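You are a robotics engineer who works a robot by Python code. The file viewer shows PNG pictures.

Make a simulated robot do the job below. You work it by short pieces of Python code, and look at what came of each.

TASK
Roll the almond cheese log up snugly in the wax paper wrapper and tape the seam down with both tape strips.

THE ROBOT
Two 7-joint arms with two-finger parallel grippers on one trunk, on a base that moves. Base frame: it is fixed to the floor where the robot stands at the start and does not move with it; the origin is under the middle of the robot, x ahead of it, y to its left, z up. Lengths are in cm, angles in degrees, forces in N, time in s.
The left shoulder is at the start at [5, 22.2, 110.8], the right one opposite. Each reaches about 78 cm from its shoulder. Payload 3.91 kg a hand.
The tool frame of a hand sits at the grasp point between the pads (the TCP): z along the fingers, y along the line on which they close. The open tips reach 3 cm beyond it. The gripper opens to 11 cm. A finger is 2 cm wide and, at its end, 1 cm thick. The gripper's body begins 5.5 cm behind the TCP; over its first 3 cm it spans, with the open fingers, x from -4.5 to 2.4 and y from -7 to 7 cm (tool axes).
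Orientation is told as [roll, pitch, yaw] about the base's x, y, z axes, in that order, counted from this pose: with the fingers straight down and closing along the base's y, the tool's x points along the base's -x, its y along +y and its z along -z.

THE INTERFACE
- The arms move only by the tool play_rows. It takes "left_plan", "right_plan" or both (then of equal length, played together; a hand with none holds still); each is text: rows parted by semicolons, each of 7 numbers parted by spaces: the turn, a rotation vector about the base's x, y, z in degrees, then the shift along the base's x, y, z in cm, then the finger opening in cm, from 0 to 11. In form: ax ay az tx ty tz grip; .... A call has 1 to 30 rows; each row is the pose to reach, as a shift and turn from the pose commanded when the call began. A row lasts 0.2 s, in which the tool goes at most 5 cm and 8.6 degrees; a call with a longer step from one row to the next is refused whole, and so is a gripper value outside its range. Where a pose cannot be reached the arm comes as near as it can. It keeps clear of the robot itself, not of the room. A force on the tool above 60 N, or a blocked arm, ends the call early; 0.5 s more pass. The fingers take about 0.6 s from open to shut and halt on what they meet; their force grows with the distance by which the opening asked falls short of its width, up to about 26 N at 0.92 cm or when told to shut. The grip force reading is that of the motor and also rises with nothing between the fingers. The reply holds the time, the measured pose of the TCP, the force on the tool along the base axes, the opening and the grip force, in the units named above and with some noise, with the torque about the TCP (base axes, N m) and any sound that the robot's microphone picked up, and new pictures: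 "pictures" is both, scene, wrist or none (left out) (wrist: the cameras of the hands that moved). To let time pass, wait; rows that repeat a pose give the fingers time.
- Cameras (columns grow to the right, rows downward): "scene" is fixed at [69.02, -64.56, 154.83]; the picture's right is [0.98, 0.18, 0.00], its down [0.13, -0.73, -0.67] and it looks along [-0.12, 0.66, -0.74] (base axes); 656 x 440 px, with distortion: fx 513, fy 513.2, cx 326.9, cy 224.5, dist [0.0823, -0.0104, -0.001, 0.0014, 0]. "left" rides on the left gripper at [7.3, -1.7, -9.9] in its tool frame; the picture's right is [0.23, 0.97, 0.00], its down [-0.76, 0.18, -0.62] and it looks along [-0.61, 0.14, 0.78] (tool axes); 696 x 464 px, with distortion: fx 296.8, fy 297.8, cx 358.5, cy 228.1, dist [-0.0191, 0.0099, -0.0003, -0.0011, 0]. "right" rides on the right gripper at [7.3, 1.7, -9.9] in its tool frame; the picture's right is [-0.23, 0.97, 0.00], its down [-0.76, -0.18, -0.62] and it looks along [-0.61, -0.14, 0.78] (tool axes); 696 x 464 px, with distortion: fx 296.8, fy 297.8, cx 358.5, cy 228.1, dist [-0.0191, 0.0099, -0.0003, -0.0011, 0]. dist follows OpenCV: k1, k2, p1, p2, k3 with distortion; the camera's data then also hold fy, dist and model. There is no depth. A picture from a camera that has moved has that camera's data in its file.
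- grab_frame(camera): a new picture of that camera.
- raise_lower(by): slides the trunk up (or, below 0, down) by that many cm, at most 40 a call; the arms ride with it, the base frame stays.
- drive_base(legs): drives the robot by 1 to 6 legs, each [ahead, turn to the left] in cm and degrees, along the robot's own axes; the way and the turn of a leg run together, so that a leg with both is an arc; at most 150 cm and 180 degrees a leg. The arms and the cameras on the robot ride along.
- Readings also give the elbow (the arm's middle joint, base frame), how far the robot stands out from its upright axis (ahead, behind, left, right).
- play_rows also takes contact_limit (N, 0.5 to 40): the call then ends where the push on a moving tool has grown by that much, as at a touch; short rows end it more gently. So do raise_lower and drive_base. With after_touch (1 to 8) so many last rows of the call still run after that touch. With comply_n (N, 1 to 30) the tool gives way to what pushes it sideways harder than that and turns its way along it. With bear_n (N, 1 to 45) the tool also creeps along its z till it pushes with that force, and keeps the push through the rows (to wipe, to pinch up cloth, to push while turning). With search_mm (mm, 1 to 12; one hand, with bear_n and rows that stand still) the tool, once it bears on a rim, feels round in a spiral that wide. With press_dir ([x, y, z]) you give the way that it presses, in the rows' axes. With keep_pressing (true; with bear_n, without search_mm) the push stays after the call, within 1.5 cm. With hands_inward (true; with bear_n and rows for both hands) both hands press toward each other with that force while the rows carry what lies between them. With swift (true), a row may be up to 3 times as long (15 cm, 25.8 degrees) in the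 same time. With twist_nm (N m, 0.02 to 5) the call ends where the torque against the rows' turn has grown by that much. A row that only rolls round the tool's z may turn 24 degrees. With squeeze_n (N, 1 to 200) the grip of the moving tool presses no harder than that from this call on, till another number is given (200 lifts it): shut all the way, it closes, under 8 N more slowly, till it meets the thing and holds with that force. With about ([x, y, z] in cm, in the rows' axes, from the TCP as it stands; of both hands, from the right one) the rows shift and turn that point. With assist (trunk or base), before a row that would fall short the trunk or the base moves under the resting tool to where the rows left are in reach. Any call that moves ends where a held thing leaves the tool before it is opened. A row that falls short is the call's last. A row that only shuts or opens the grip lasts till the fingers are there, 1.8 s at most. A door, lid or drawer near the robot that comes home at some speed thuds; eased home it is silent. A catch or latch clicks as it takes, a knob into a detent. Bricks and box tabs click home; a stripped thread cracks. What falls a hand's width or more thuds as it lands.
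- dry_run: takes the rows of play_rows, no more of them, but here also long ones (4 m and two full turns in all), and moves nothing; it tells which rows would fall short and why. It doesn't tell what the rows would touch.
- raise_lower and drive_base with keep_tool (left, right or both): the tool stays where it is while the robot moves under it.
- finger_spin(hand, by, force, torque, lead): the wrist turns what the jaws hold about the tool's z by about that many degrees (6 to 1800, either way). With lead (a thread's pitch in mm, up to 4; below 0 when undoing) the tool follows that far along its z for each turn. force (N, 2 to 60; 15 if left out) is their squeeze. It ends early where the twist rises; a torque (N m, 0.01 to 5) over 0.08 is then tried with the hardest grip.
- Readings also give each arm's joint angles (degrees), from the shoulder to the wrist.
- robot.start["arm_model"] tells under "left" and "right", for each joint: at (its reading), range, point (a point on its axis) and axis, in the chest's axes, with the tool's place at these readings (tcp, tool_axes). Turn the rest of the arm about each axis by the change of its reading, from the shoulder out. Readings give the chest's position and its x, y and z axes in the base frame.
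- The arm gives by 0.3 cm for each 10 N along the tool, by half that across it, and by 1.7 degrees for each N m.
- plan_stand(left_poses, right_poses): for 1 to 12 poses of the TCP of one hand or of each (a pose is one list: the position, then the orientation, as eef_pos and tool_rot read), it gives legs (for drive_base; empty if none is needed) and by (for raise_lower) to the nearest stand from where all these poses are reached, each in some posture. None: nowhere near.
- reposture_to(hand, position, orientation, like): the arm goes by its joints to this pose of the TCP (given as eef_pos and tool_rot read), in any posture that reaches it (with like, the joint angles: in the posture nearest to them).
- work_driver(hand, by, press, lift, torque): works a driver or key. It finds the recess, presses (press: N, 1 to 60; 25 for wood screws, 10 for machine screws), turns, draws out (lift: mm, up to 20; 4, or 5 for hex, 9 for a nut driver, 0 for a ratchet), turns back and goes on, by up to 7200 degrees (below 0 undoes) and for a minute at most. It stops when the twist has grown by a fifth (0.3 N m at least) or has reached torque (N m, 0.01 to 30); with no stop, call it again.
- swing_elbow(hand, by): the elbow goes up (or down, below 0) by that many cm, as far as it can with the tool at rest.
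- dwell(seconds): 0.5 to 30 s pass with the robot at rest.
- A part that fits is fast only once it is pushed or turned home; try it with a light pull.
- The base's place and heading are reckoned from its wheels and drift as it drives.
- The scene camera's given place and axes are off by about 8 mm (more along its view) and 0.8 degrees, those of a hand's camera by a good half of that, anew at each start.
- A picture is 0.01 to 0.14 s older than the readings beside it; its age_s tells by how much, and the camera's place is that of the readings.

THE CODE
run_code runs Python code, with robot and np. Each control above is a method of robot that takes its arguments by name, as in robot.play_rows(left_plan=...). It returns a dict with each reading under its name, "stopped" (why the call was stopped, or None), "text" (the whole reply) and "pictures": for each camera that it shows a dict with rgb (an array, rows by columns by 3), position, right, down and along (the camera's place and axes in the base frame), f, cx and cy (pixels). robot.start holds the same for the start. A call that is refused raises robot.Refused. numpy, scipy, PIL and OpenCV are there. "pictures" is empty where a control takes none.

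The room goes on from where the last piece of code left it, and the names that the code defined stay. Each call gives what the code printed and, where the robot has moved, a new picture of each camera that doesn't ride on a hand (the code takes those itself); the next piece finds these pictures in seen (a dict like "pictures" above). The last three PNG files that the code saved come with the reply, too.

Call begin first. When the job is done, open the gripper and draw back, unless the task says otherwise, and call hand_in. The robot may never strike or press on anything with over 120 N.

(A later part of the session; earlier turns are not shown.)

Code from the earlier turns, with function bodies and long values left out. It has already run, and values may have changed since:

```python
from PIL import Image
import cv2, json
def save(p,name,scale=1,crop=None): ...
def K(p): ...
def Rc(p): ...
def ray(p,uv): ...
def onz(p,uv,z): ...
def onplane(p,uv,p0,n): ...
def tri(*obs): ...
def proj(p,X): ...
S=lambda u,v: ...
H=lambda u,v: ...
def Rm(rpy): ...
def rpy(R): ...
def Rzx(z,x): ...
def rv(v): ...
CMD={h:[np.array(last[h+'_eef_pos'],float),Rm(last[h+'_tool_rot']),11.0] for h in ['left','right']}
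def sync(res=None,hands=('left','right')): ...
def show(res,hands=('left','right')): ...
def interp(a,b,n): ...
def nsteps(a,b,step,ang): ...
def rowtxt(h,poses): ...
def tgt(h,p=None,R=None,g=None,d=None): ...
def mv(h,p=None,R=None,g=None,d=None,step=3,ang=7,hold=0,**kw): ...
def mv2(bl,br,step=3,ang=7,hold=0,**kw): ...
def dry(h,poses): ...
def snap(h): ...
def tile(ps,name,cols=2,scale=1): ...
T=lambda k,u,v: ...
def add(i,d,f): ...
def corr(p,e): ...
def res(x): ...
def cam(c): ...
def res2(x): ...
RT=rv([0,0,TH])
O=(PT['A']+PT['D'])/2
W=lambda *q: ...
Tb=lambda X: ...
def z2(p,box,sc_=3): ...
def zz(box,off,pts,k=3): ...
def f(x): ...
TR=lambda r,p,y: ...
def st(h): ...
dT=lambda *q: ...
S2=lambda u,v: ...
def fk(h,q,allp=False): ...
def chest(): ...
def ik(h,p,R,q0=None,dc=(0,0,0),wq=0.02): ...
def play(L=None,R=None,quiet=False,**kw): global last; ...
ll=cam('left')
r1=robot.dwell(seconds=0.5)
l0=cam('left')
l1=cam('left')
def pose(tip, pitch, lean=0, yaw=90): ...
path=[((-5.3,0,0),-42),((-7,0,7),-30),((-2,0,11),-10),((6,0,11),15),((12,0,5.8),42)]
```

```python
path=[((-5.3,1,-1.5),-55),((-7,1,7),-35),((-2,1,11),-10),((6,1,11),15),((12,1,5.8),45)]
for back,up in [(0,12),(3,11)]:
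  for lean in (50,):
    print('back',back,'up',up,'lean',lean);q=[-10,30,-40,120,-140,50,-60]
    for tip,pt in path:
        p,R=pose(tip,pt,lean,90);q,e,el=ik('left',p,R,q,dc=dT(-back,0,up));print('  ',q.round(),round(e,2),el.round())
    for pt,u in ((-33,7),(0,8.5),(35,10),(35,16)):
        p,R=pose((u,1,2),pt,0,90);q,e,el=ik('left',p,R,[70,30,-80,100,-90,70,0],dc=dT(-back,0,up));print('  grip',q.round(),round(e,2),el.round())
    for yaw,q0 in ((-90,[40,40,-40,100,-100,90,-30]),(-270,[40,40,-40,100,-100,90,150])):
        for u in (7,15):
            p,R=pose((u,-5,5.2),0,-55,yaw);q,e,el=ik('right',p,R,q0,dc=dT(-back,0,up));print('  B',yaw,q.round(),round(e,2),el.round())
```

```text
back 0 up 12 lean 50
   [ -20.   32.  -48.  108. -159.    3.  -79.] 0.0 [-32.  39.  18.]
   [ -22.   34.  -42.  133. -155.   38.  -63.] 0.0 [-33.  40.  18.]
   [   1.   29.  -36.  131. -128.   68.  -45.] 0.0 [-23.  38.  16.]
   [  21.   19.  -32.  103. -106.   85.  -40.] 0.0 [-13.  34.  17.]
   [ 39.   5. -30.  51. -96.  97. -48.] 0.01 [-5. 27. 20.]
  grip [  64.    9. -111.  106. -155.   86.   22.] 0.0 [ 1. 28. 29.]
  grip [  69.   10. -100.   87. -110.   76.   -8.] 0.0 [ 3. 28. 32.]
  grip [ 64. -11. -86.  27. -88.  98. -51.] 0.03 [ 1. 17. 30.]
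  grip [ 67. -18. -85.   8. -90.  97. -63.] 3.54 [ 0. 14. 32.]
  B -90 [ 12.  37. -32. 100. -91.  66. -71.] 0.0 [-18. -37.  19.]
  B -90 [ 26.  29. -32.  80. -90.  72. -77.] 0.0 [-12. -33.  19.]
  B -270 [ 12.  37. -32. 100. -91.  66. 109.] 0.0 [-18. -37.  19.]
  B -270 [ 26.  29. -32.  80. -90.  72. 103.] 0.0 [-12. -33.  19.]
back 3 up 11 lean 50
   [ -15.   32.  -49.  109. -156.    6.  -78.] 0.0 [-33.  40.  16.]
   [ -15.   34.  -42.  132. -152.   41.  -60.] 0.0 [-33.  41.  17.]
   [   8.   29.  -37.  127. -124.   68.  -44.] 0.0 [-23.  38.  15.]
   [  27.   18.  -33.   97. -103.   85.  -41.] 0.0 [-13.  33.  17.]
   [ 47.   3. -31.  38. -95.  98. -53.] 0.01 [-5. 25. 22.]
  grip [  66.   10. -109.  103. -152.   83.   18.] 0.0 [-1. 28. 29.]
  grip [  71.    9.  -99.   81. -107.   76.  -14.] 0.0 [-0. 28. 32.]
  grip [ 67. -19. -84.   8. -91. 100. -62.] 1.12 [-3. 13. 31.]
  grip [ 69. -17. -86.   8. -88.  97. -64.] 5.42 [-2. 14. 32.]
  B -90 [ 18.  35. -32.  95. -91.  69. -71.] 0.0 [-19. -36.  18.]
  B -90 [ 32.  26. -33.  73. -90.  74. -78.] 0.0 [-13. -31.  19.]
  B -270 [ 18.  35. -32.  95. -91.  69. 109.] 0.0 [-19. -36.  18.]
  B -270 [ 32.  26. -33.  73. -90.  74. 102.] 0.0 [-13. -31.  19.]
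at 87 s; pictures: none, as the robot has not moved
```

```python
last=robot.raise_lower(by=11);sync();st('left');st('right');print(Tb(chest()[0]))
p,R=pose((-8,4,9),-45,50,90)
q,e,el=ik('left',p,R,[-15,40,-45,125,-150,30,-65]);print(q,e,el)
def repo(h,p,R,like=None):
    global last
    a=dict(hand=h,position=[float(x) for x in p],orientation=[float(x) for x in rpy(R)])
    if like is not None:a['like']=[float(x) for x in like]
    last=robot.reposture_to(**a);CMD[h][0]=np.array(p,float);CMD[h][1]=R.copy()
    if last['stopped']:print('STOPPED',last['stopped']);sync(last,[h])
    st(h);print('elbow',Tb(last[h+'_elbow']))
repo('left',p,R,q)
save(cam('left'),'l',1.5)
```

```text
left tcp [ 6.9   0.01 24.58] tip [ 6.9   0.01 21.58] rpy [-0.1  0.1 90. ] F [-0.13 -0.29 -1.2 ] gap 7.54 gf 0.0 q [99.6, 11.0, -95.9, 100.5, -81.5, 84.3, -1.1]
right tcp [ -1.88 -36.02  24.95] tip [ -1.89 -36.01  21.95] rpy [0.2 0.2 0.2] F [ 0.56 -0.55 -0.6 ] gap 8.01 gf 0.1 q [99.4, 97.9, -93.0, 129.0, -86.7, 95.7, -149.1]
[-30.07   2.79  41.37]
[ -30.73   41.66  -37.7   140.04 -161.3    28.02  -64.57] 0.00189990059133124 [-35.27  43.91  20.76]
Traceback (most recent call last):
  File "code23", line 12, in <module>
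    repo('left',p,R,q)
    ~~~~^^^^^^^^^^^^^^
  File "code23", line 9, in repo
    last=robot.reposture_to(**a);CMD[h][0]=np.array(p,float);CMD[h][1]=R.copy()
Refused: it found no way there; nothing moved
at 89 s; pictures: scene
```

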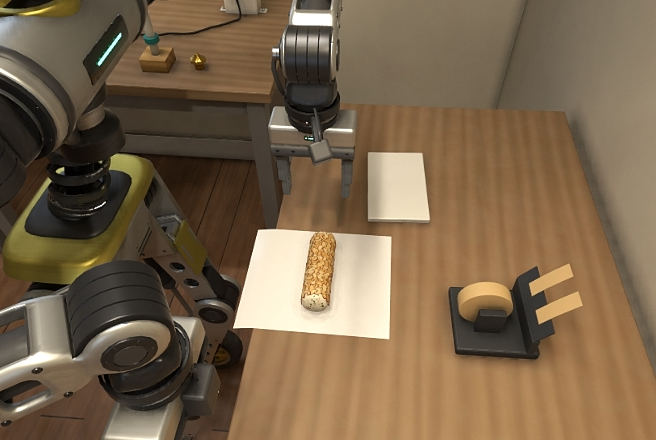

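```python
p,R=pose((6,3,14),0,50,90)
mv('left',p,R,g=6,hold=1);print(Tb(last['left_elbow']))
r=dry('left',[[*pose(t,pt,50,90),6] for t,pt in [((-2,1,11),-10),((-7,1,7),-35),((-9,1,2),-50),((-5.3,1,-1.5),-55)]])
r=dry('left',[[*pose(t,pt,50,90),6] for t,pt in [((6,1,11),15),((12,1,5.8),45)]])
```

```text
left tcp [ 6.    5.33 16.14] tip [ 6.    3.04 14.2 ] rpy [ 0.  49.8 90.1] F [ 0.36 -0.43 -0.2 ] gap 6.04 gf 0.1 q [67.9, 48.5, -90.9, 117.0, -85.4, 36.0, -34.1]
[-5.3  45.74 33.34]
left hand would fall short: row 3, 4 (row 3: the arm would meet the robot's body; short by 5.3 cm and 14.0 degrees; no clear posture reaches the last pose from here; it does with the base -10.0 cm ahead and 0.0 to the left; it does with the tool turned by [-12.0, -8.0, -4.0] degrees about the base axes; with assist the robot looks for a place from which the rows are in reach)
every row is in reach
at 91 s; pictures: scene
```

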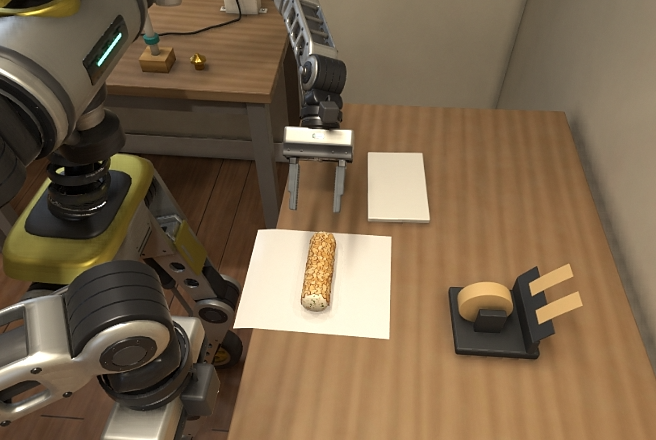

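```python
for lean in (50,60,68):
  for pt in (-38,-45,-52):
    print(lean,pt,end=' ')
    r=robot.dry_run(left_plan=rowtxt('left',[[*pose(t,a,lean,90),6] for t,a in [((-2,1,11),-10),((-7,1,7),-35),((-8,1,3),pt),((-7,1,-1),pt),((-3,1,-0.6),pt)]]));print(r['text'][:130])
```

```text
50 -38 left hand would fall short: row 3 (row 3: the arm would meet the robot's body; short by 0.8 cm and 1.0 degrees; another posture of
50 -45 left hand would fall short: row 3, 4 (row 3: the arm would meet the robot's body; short by 3.8 cm and 9.0 degrees; another posture
50 -52 left hand would fall short: row 3, 4 (row 3: the arm would meet the robot's body; short by 4.1 cm and 16.0 degrees; another postur
60 -38 every row is in reach
60 -45 every row is in reach
60 -52 every row is in reach
68 -38 every row is in reach
68 -45 every row is in reach
68 -52 every row is in reach
at 91 s; pictures: scene
```

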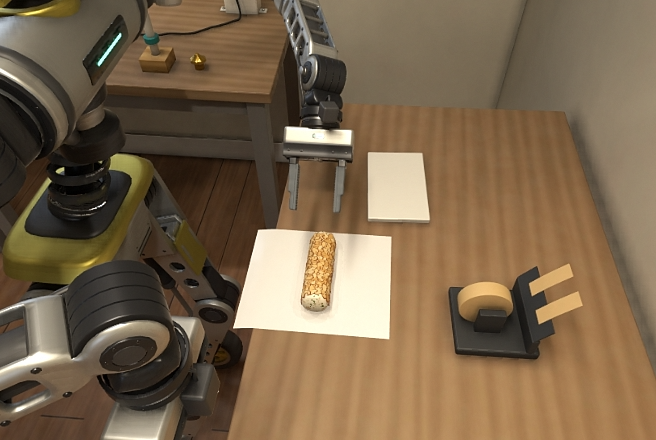

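```python
def go(h,wps,g=None,step=2,ang=6,hold=2,**kw):
    cur=CMD[h];rows=[]
    for w in wps:
        b=[w[0],w[1],(w[2] if len(w)>2 else (cur[2] if g is None else g))];rows+=interp(cur,b,nsteps(cur,b,step,ang));cur=b
    return play(**{'L' if h=='left' else 'R':rows+[cur]*hold},**kw)
wp=[pose(t,a,60,90) for t,a in [((-2,2,12),-10),((-7,2,8),-40),((-8.3,2,3),-58),((-8.3,2,0.4),-58)]]
r=dry('left',[[*w,5] for w in wp+[pose((-5.4,2,0.4),-58,60,90)]])
if 'every row' in r['text']:
    go('left',wp,g=5)
    sc1=cam('scene');save(sc1,'s',3,(170,150,450,380));save(cam('left'),'l',1.5)
```

```text
left hand would fall short: row 3, 4 (row 3: the arm would meet the robot's body; short by 1.5 cm and 5.0 degrees; another posture of the arm reaches the last pose; with assist the robot looks for a place from which the rows are in reach)
at 91 s; pictures: scene
```

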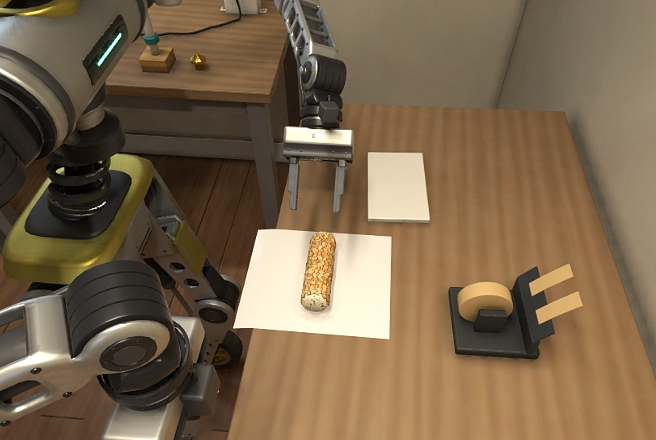

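```python
wp=[pose(t,a,60,90) for t,a in [((-2,2,12),-10),((-6.5,2,8),-35),((-7.3,2,3.5),-52),((-7.3,2,0.45),-52),((-5.4,2,0.45),-52)]]
r=dry('left',[[*w,5] for w in wp])
if 'every row' in r['text']:
    go('left',wp[:4],g=5)
    sc1=cam('scene');save(sc1,'s',3,(170,150,450,380));save(cam('left'),'l',1.5)
```

```text
every row is in reach
left tcp [-8.31  4.7   1.52] tip [-7.13  2.1   0.6 ] rpy [-68.6  32.5  36.4] F [-0.16  0.52 -0.1 ] gap 4.97 gf 0.2 q [-8.4, 44.9, -61.5, 113.6, -164.8, -2.4, -58.2]
at 95 s; pictures: scene, s.png, l.png
```

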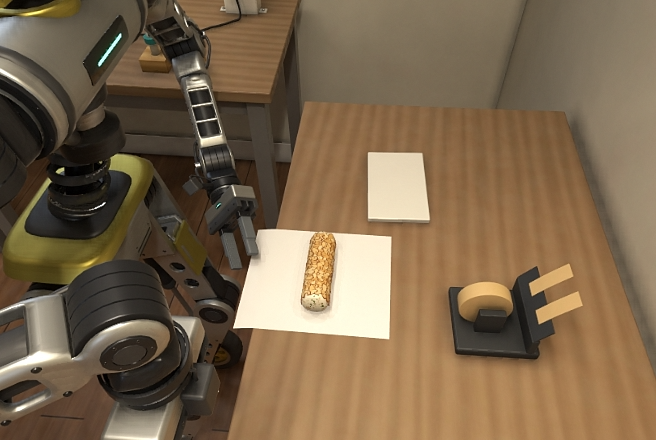

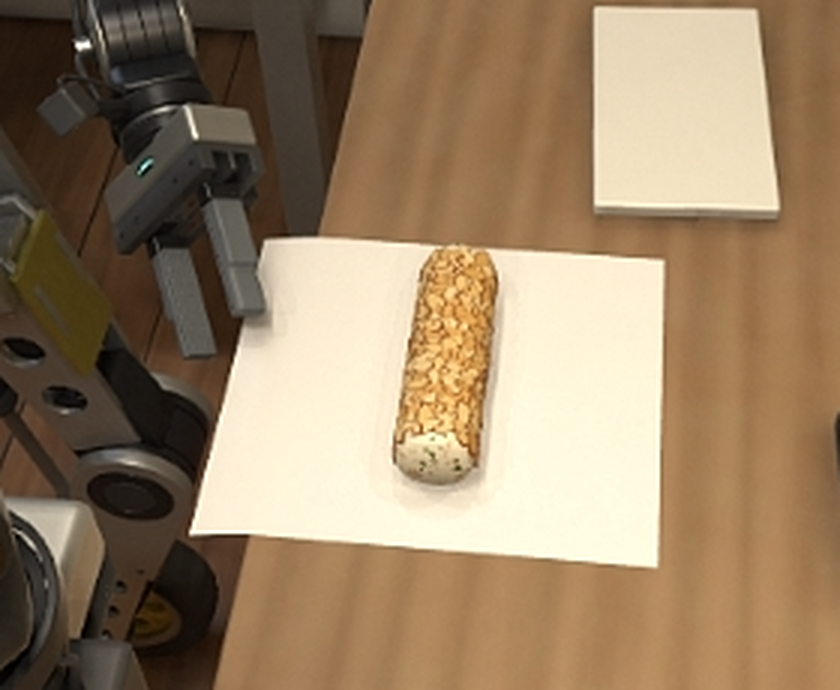

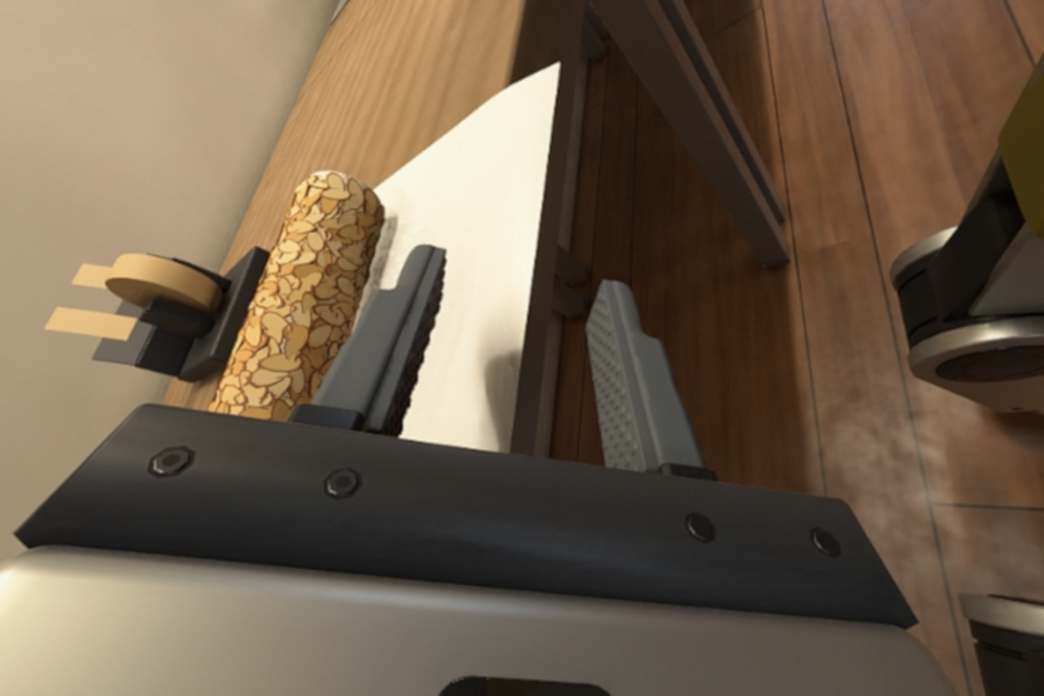

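```python
go('left',[pose((-5.5,2,0.35),-52,60,90)],step=0.6)
go('left',[(CMD['left'][0],CMD['left'][1],g) for g in (4,3,2,1.2,0.6,0,0)],squeeze_n=12)
mv('right',g=0,quiet=True,squeeze_n=10)
p,R=pose((7,-20,12),0,-55,-270)
repo('right',p,R,[15,45,-35,105,-91,66,109])
sc1=cam('scene');save(sc1,'s',3,(170,150,450,380));save(cam('left'),'l',1.5)
def up(p): return np.ascontiguousarray(p['rgb'][::-1,::-1])
rr=cam('right');save(rr,'r',1.5)
```

```text
left tcp [-6.73  4.49  1.46] tip [-5.55  1.9   0.53] rpy [-68.5  32.5  36.4] F [-0.48 -0.86 -0.2 ] gap 4.97 gf 0.1 q [-4.0, 44.8, -63.3, 112.2, -163.1, -2.1, -56.8]
left tcp [-6.73  4.52  1.43] tip [-5.54  1.93  0.51] rpy [-68.8  32.1  36.3] F [-0.27 -0.78 -0.7 ] gap 0.17 gf 13.7 q [-4.3, 44.7, -63.1, 112.1, -163.4, -2.3, -57.1]
right tcp [  7.03 -22.45  13.61] tip [  7.02 -19.99  11.89] rpy [  0.4 -55.1  89.6] F [-0.48  0.24  0.2 ] gap 0.0 gf 0.0 q [7.7, 57.1, -14.1, 99.6, -68.9, 77.9, 100.0]
elbow [-21.3  -43.8   25.35]
at 109 s; pictures: scene, s.png, l.png, r.png
```

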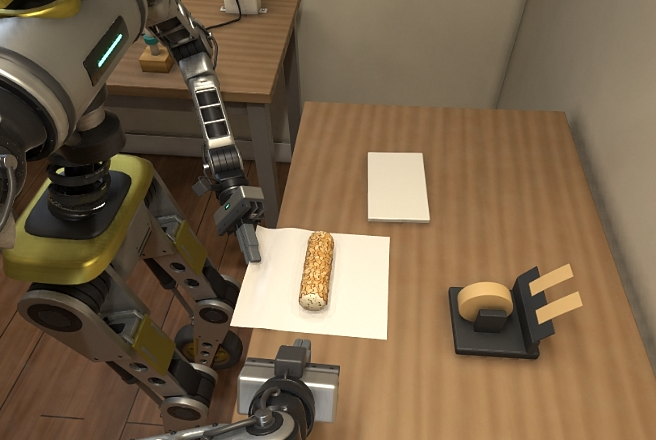

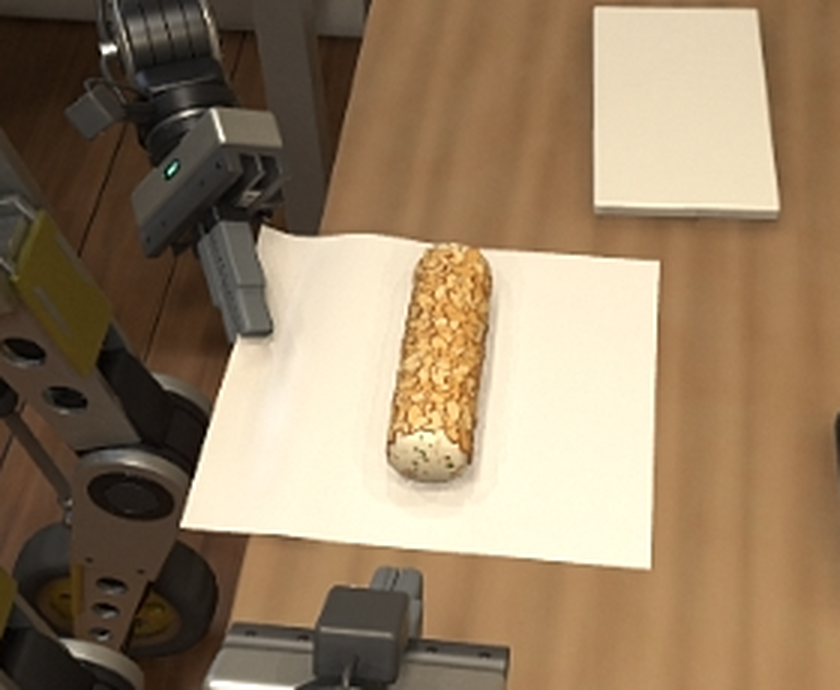

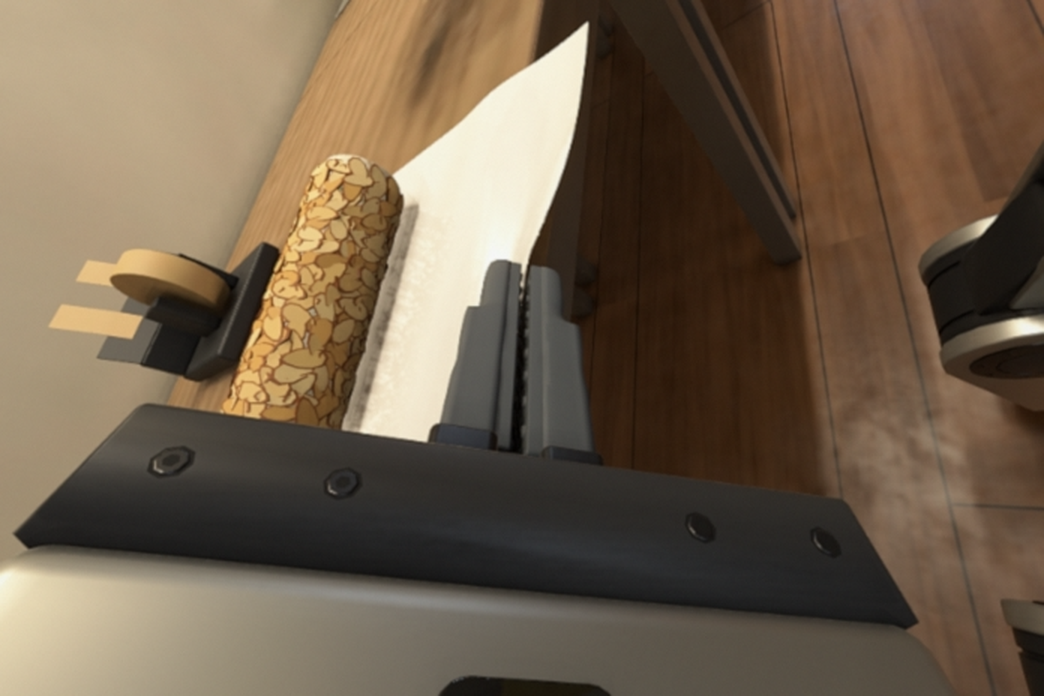

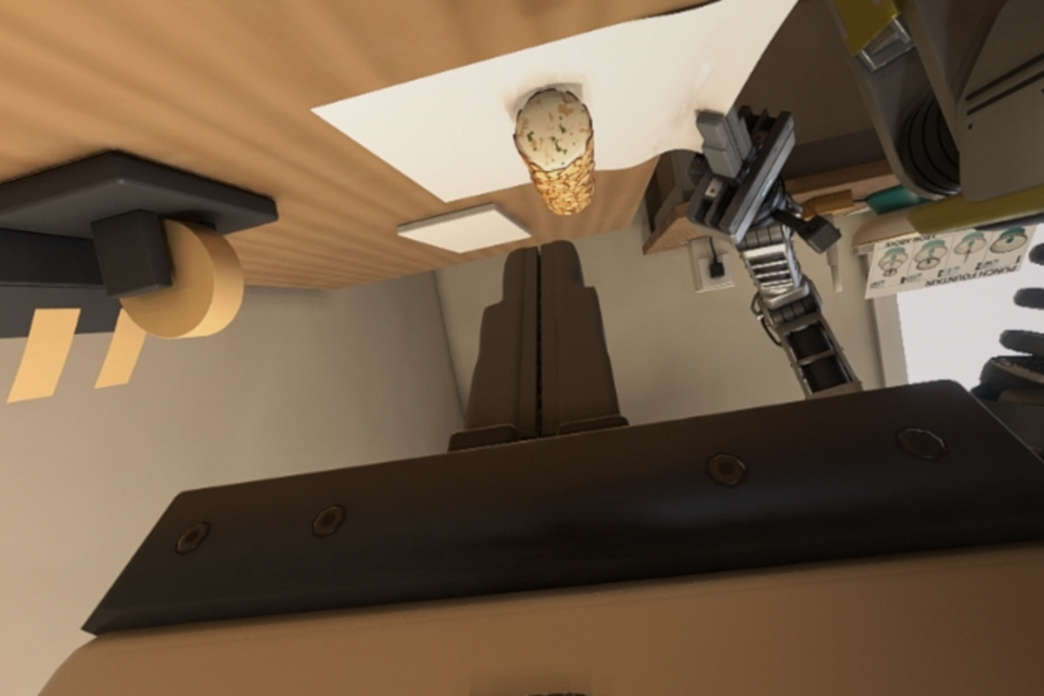

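```python
def projf(p,X):
    c=(X-p['position'])@Rc(p).T;z=np.where(c[...,2]>0.1,c[...,2],np.nan);x=c[...,0]/z;y=c[...,1]/z
    k1,k2,p1,p2,k3=p['dist'];r2=x*x+y*y;f=1+k1*r2+k2*r2*r2
    u=p['f']*(x*f+2*p1*x*y+p2*(r2+2*x*x))+p['cx'];v=p['fy']*(y*f+p1*(r2+2*y*y)+2*p2*x*y)+p['cy']
    return np.nan_to_num(u,nan=-9).astype(np.float32),np.nan_to_num(v,nan=-9).astype(np.float32)
def ortho(p,axis,val,ar,br,ppc=40,grid=True):
    # axis 'v': plane v=val, picture (u right, z up); axis 'z': plane z=val, picture (u right, v up); axis 'u': (-v right, z up)
    A,B=np.meshgrid(np.arange(ar[0],ar[1],1/ppc),np.arange(br[1],br[0],-1/ppc));V=np.full_like(A,val)
    Q=np.stack({'v':[A,V,B],'z':[A,B,V],'u':[V,-A,B]}[axis],-1)@RT.T+O
    im=cv2.remap(p['rgb'],*projf(p,Q),cv2.INTER_CUBIC)
    if grid:
        for a in range(int(np.ceil(ar[0])),int(ar[1])+1):
            for b in range(int(np.ceil(br[0])),int(br[1])+1):
                cv2.circle(im,(int(round((a-ar[0])*ppc)),int(round((br[1]-b)*ppc))),2 if a%5==0 or b%5==0 else 1,(255,0,0) if a%5==0 or b%5==0 else (0,120,255),-1)
            cv2.putText(im,str(a),(int((a-ar[0])*ppc)-6,12),0,.38,(0,255,0),1) if ppc>=28 or a%2==0 else 0
        for b in range(int(np.ceil(br[0])),int(br[1])+1): cv2.putText(im,str(b),(1,int((br[1]-b)*ppc)+4),0,.38,(0,255,0),1)
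    return im
def view(p,at,half=9,size=(690,520)):
    o=np.array(p['position']);d=W(at)-o;L=np.linalg.norm(d);d/=L;r=np.cross(d,[0,0,1])
    if np.linalg.norm(r)<.3:r=np.cross(d,RT[:,1])
    r/=np.linalg.norm(r);dn=np.cross(d,r);k=2*half/size[0]
    A,B=np.meshgrid((np.arange(size[0])-size[0]/2)*k,(np.arange(size[1])-size[1]/2)*k)
    return cv2.remap(p['rgb'],*projf(p,W(at)+A[...,None]*r+B[...,None]*dn),cv2.INTER_CUBIC)
def look(at=(6,0,3),half=14,name='t'):
    global ss,ll,rr
    ss,ll,rr=cam('scene'),cam('left'),cam('right')
    tile([view(ss,at,half*1.15),view(rr,at,half*1.2),cv2.resize(ll['rgb'],(690,460)),cv2.resize(up(rr),(690,460))],name)
look()
Image.fromarray(ortho(rr,'v',-7.3,(-8,20),(-3,10))).save('o.png')
```

```text
at 109 s; pictures: t.png, o.png
```

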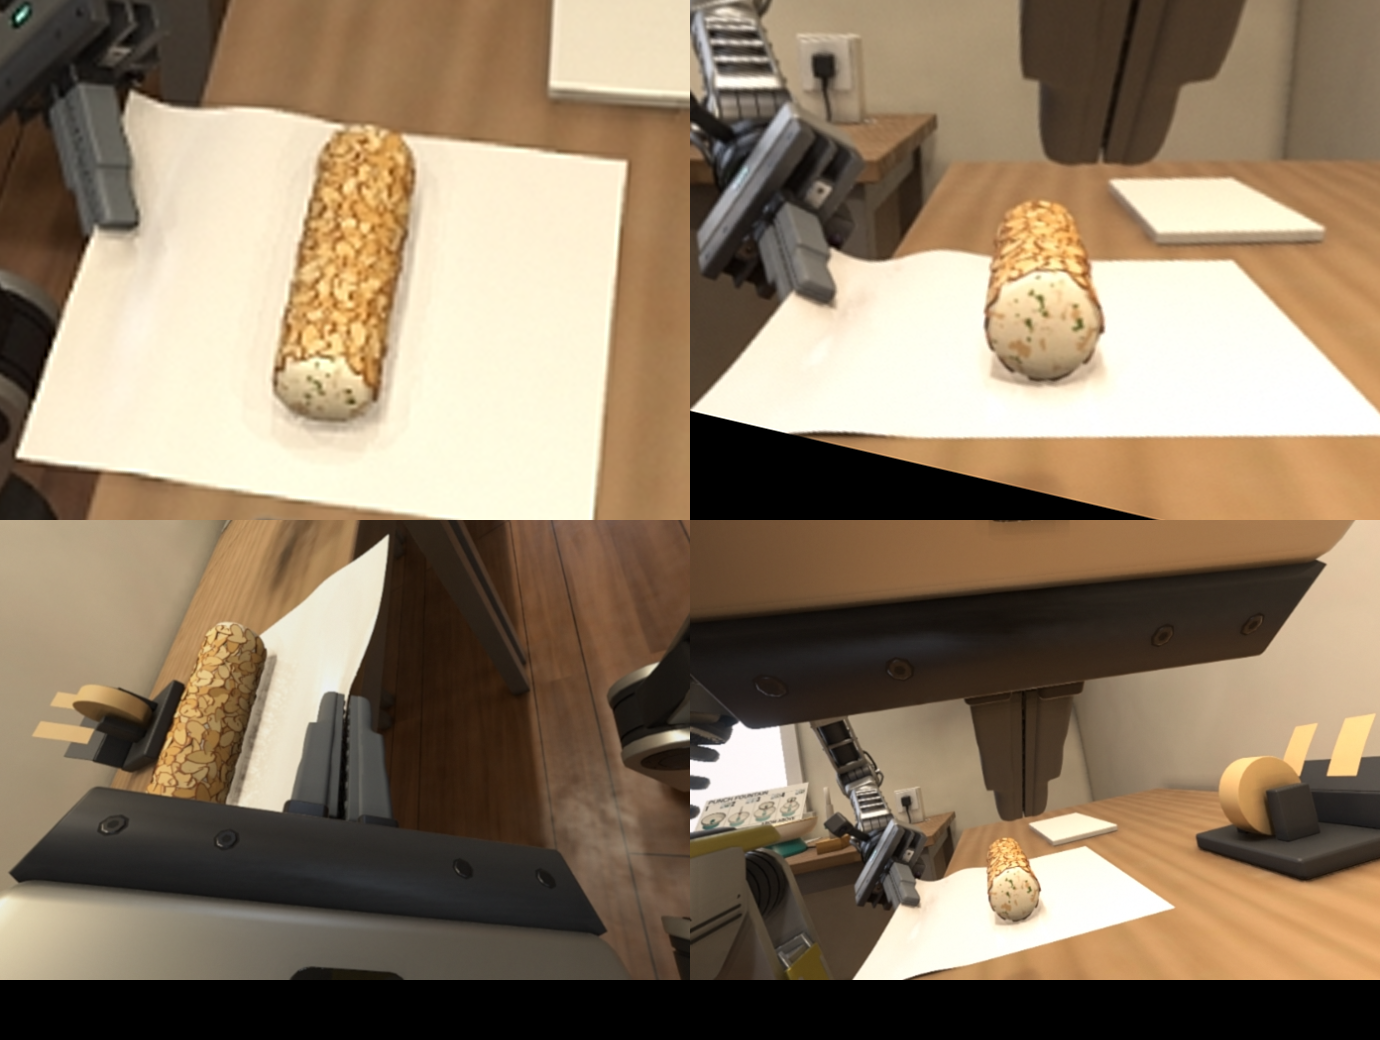

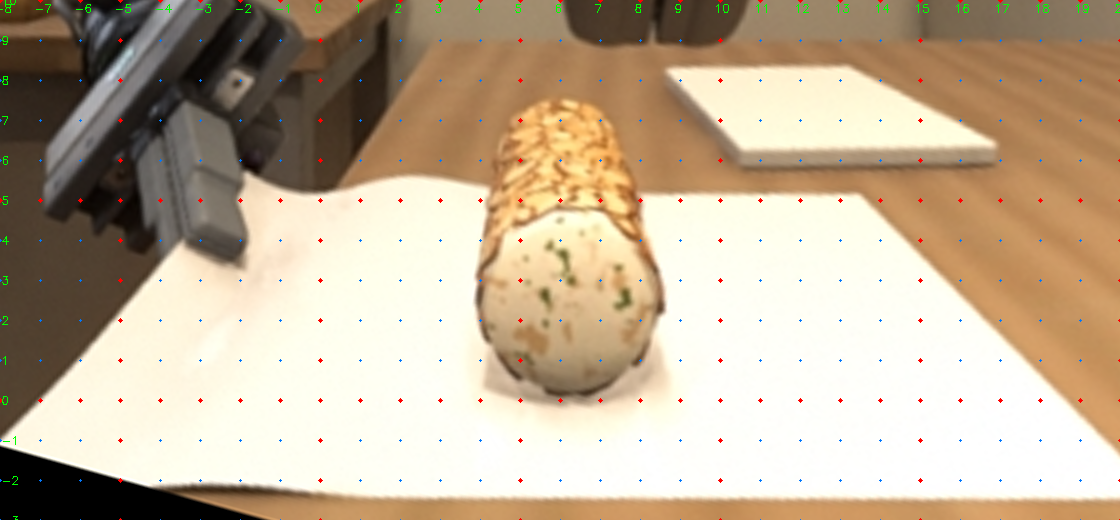

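```python
def invo(phi,uL=6.25,L=11.85,R=2.55,k=0.97):
    a=np.radians(phi);tp=np.array([uL-R*np.sin(a),R-R*np.cos(a)]);t=np.array([-np.cos(a),np.sin(a)])
    return tp+t*(L-R*a)*k
wp=[]
for phi in range(10,101,10):
    u,z=invo(phi);wp.append(pose((u,2,z),max(-52,phi-90),60,90))
go('left',wp,step=0.8,ang=4)
look(at=(5,0,5))
```

```text
left tcp [ 5.27  4.59 11.72] tip [ 5.01  2.   10.23] rpy [ 19.2  58.2 106.5] F [0.01 0.1  0.3 ] gap 0.17 gf 13.5 q [27.2, 38.2, -50.4, 107.4, -86.5, 55.7, -48.1]
at 116 s; pictures: scene, t.png
```

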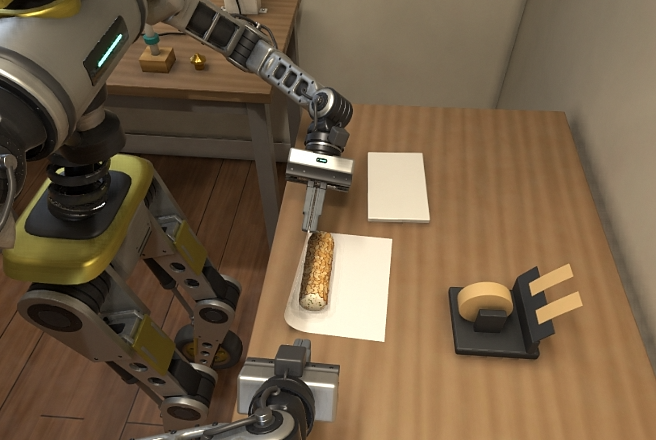

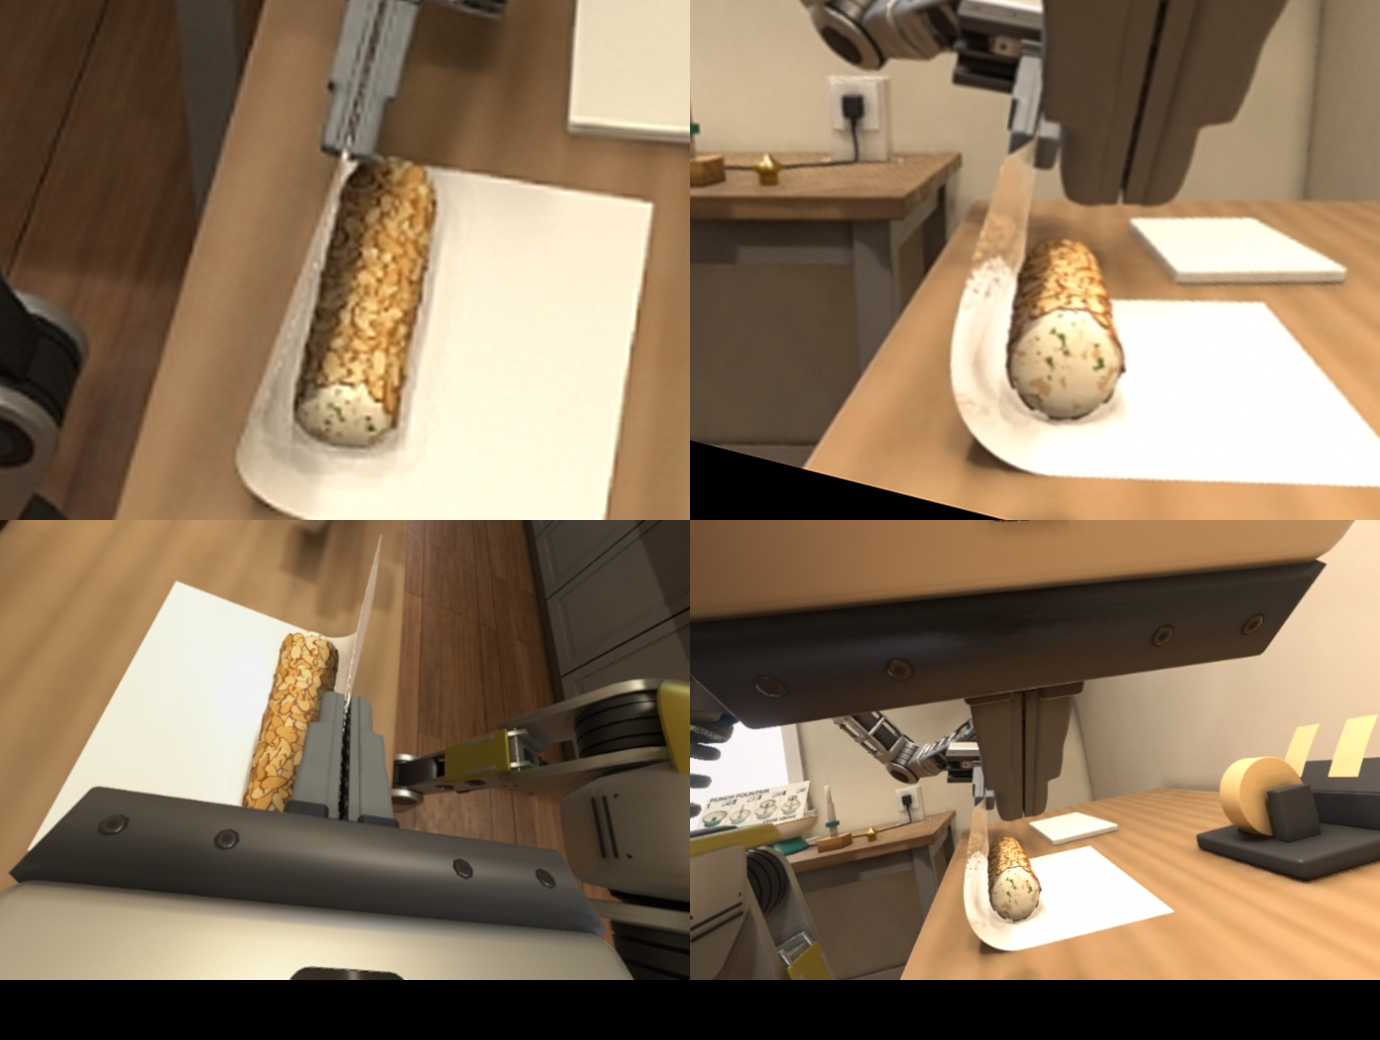

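```python
tile([ortho(ss,'z',0,(-2,22),(-14,14),25),ortho(ss,'z',2.45,(-2,22),(-14,14),25)],'t')
tile([ortho(ll,'z',0,(-2,22),(-14,14),25),ortho(rr,'z',0,(-2,22),(-14,14),25)],'t2')
```

```text
at 116 s; pictures: t.png, t2.png
```

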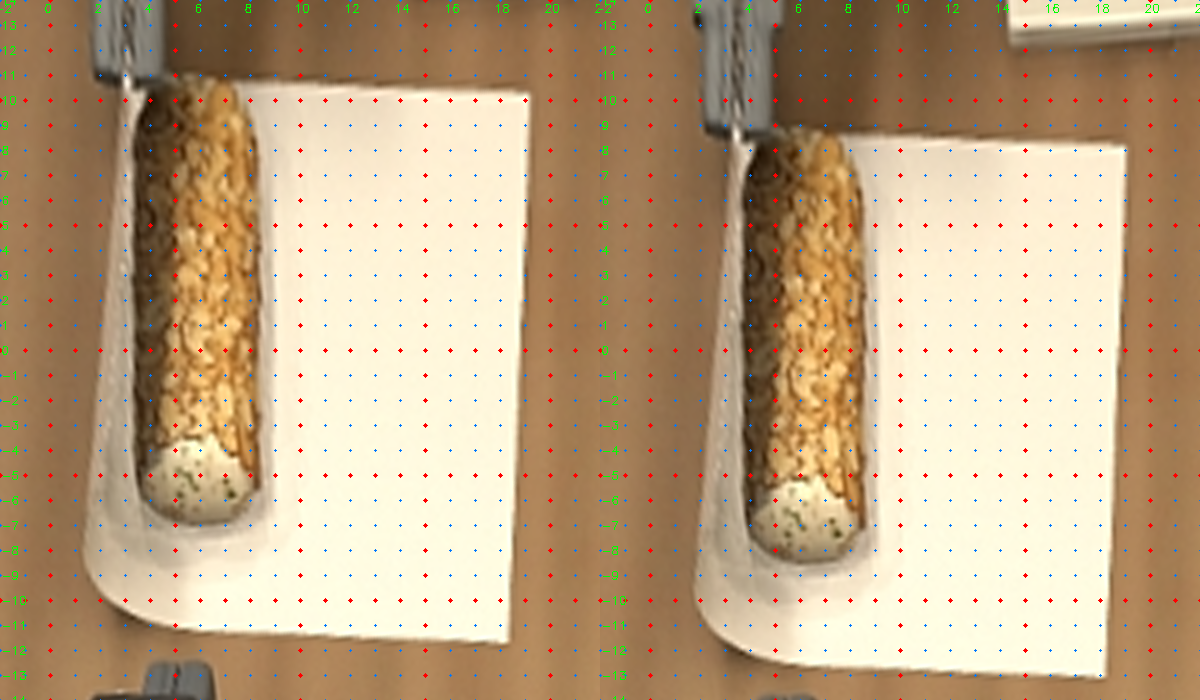

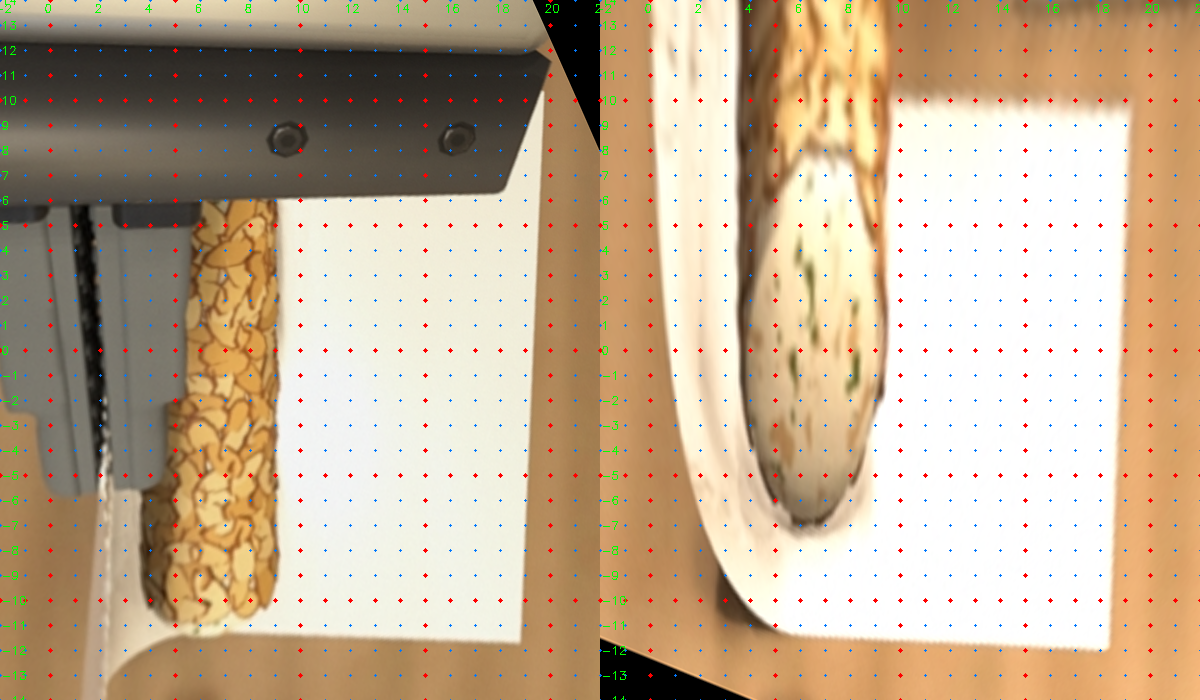

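```python
def farcorners(p=None):
    p=p or cam('scene');im=ortho(p,'z',0,(8,36),(-15,13),20,grid=False);m=(im[...,2]>170).astype(np.uint8)
    pts=[]
    for v in np.arange(-9,9.1,1):
        row=m[int((13-v)*20)];idx=np.where(row)[0]
        if len(idx):pts.append((v,8+(idx.max()+.5)/20))
    pts=np.array(pts);k=np.polyfit(pts[:,0],pts[:,1],1);print('far edge u0 %.2f yaw %.2f'%(k[1],-np.degrees(k[0])),'res',np.std(np.polyval(k,pts[:,0])-pts[:,1]).round(2))
farcorners()
print(Tb(onplane(ll,(384.3,14.1),W(0,-11,0),RT[:,1])))
u,z=invo(100)
go('left',[pose((u,2,z),10,62.5,90)],ang=0.7)
farcorners()
look(at=(5,0,5))
```

```text
far edge u0 18.75 yaw -2.26 res 0.02
[  4.58 -11.    11.31]
left tcp [ 5.1   4.64 11.5 ] tip [ 4.84  1.99 10.12] rpy [ 20.8  60.5 108.1] F [ 0.82 -0.97  0.4 ] gap 0.17 gf 13.2 q [25.4, 38.2, -49.3, 106.6, -84.0, 54.7, -51.4]
far edge u0 18.78 yaw -1.95 res 0.02
at 118 s; pictures: scene, t.png
```

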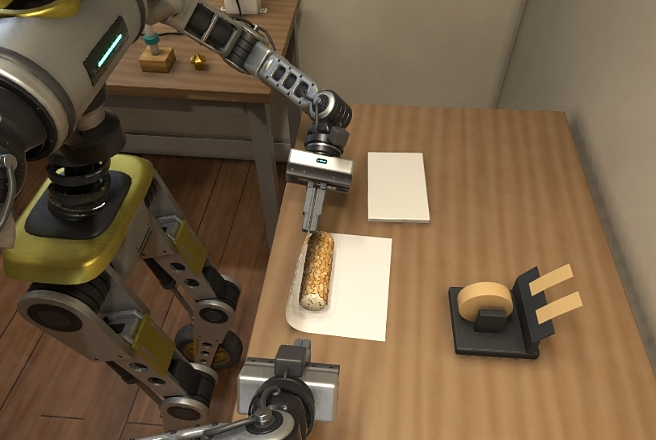

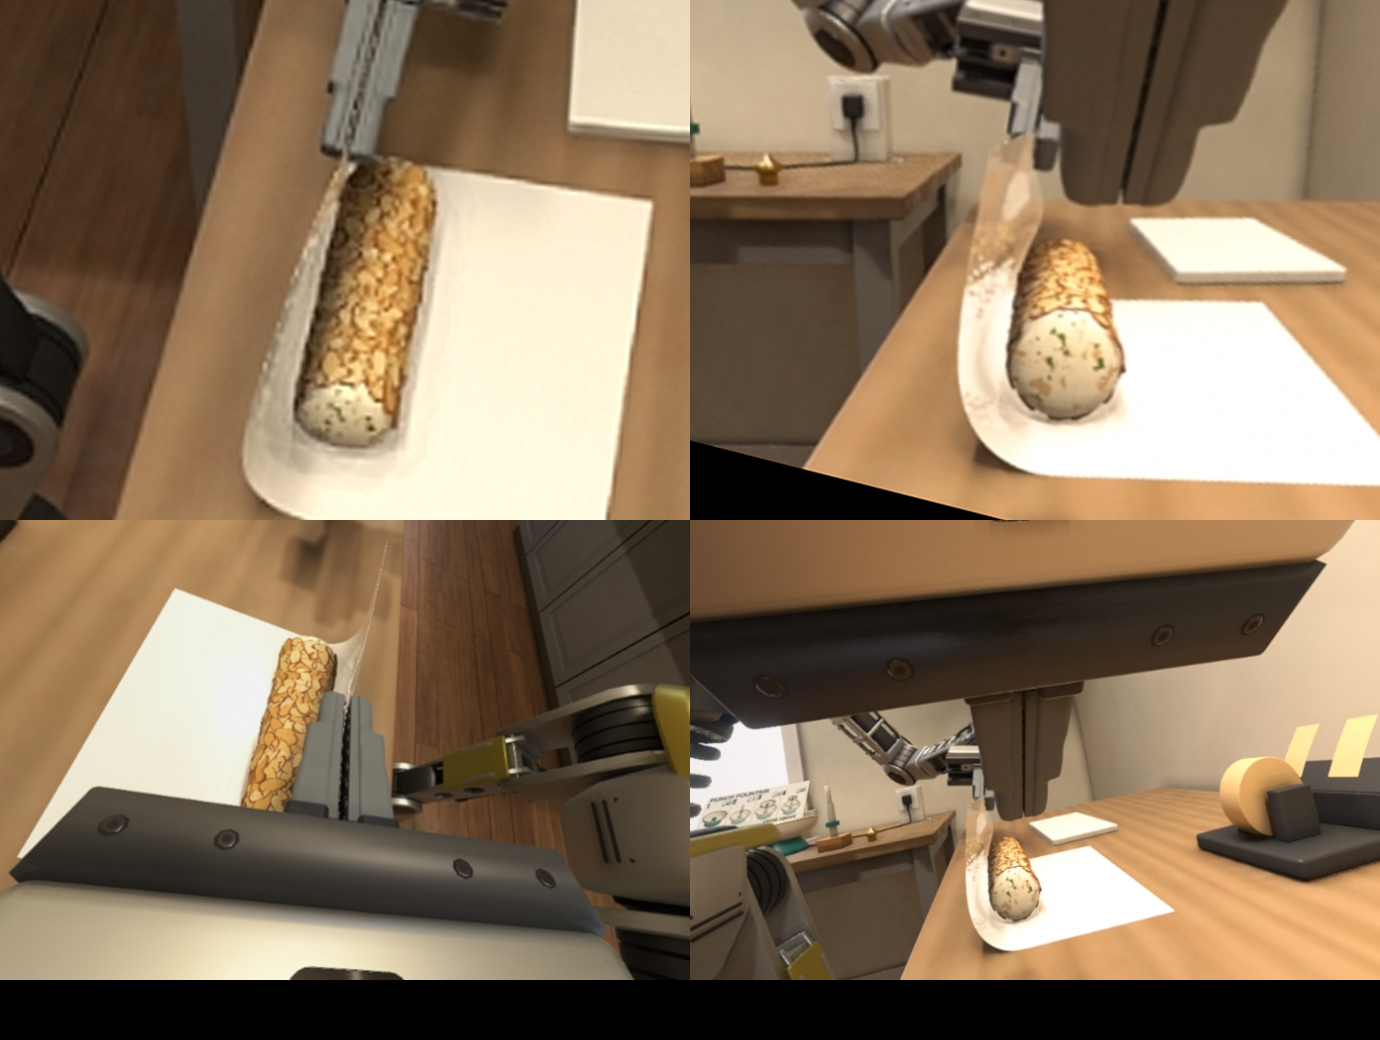

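```python
go('left',[pose((u,1.6,z),10,61,90)],step=0.2,ang=0.7,quiet=True);farcorners()
wp=[]
for phi in range(110,161,10):
    u,z=invo(phi);wp.append(pose((u,1.6,z),min(55,phi-90),61,90))
print(u,z)
r=dry('left',[[*w,0] for w in wp])
go('left',wp,step=0.6,ang=3)
farcorners()
look(at=(7,0,4))
```

```text
far edge u0 18.86 yaw -0.56 res 0.02
9.688392484382817 6.515125837853541
every row is in reach
left tcp [10.83  4.24  7.5 ] tip [9.62 1.63 6.67] rpy [ 71.3  29.9 145.6] F [-0.28  0.22  0.4 ] gap 0.17 gf 14.2 q [38.5, 20.3, -52.2, 62.3, -62.7, 81.5, -40.5]
far edge u0 18.95 yaw 0.66 res 0.02
at 123 s; pictures: scene, t.png
```

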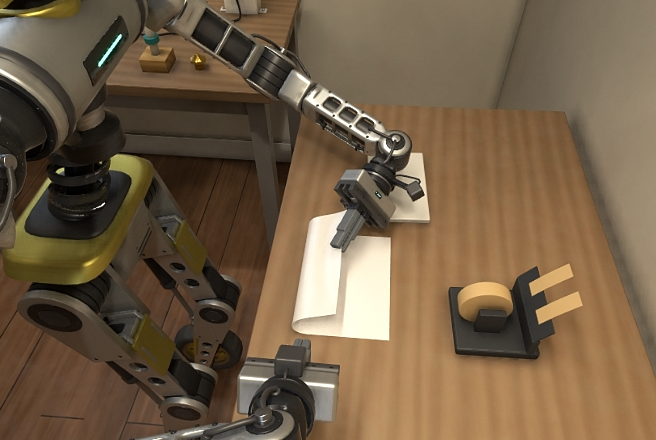

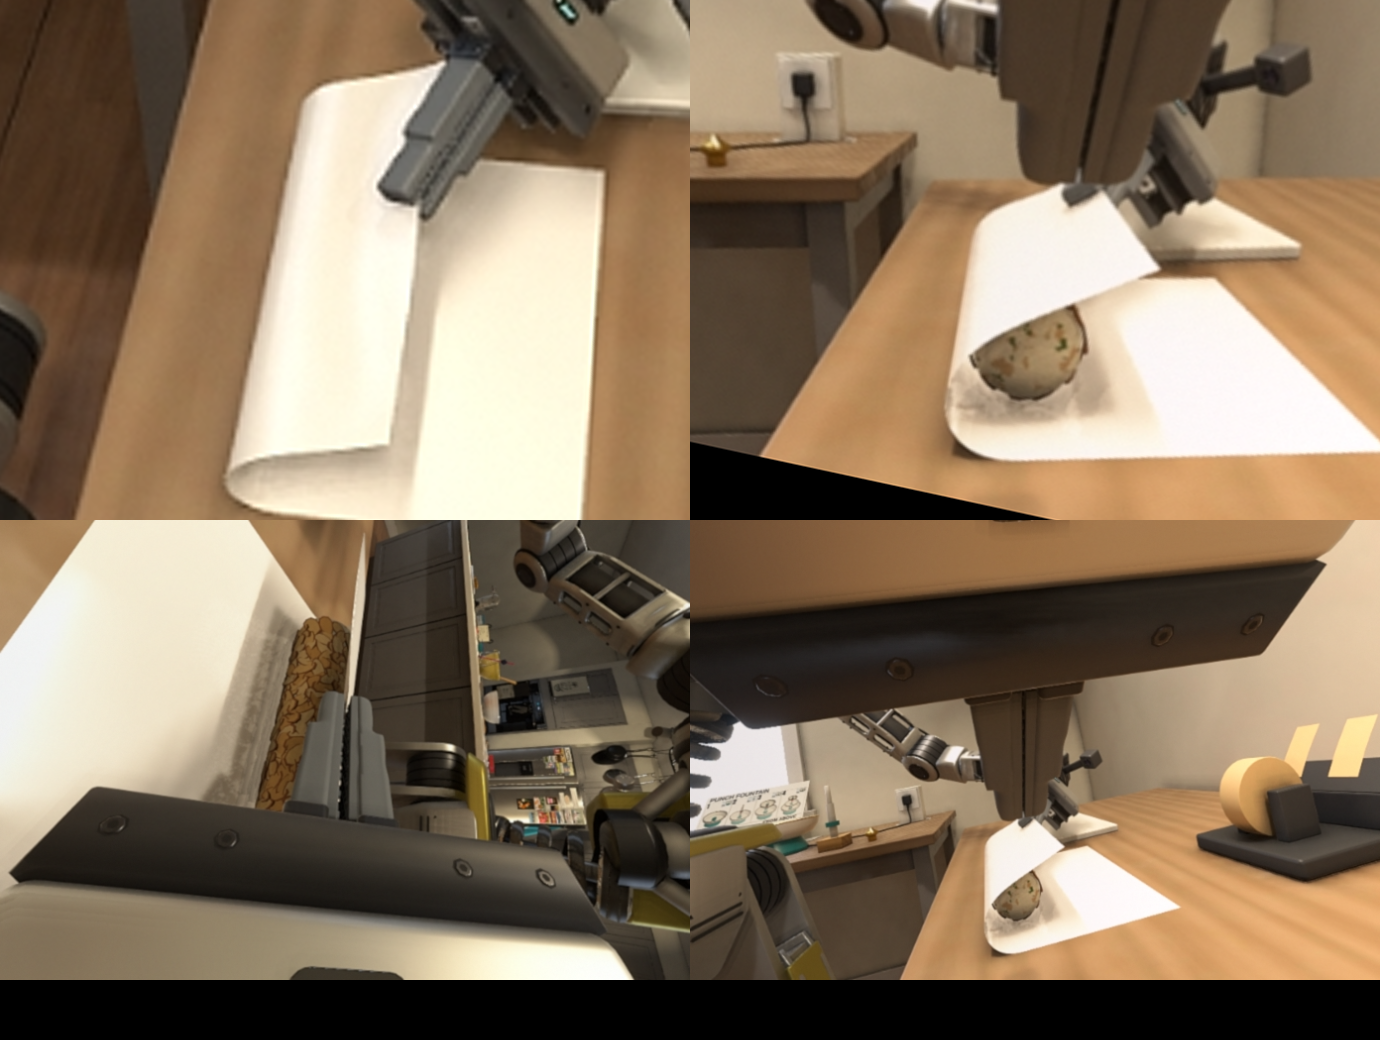

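```python
def prof(vl=-7.0,ve=-11,ur=(0,20),name='o',p=None):
    p=p or rr
    tile([ortho(p,'v',ve,ur,(-1.5,9),45),ortho(p,'v',vl,ur,(-1.5,9),45)],name,cols=1)
prof()
```

```text
at 123 s; pictures: o.png
```

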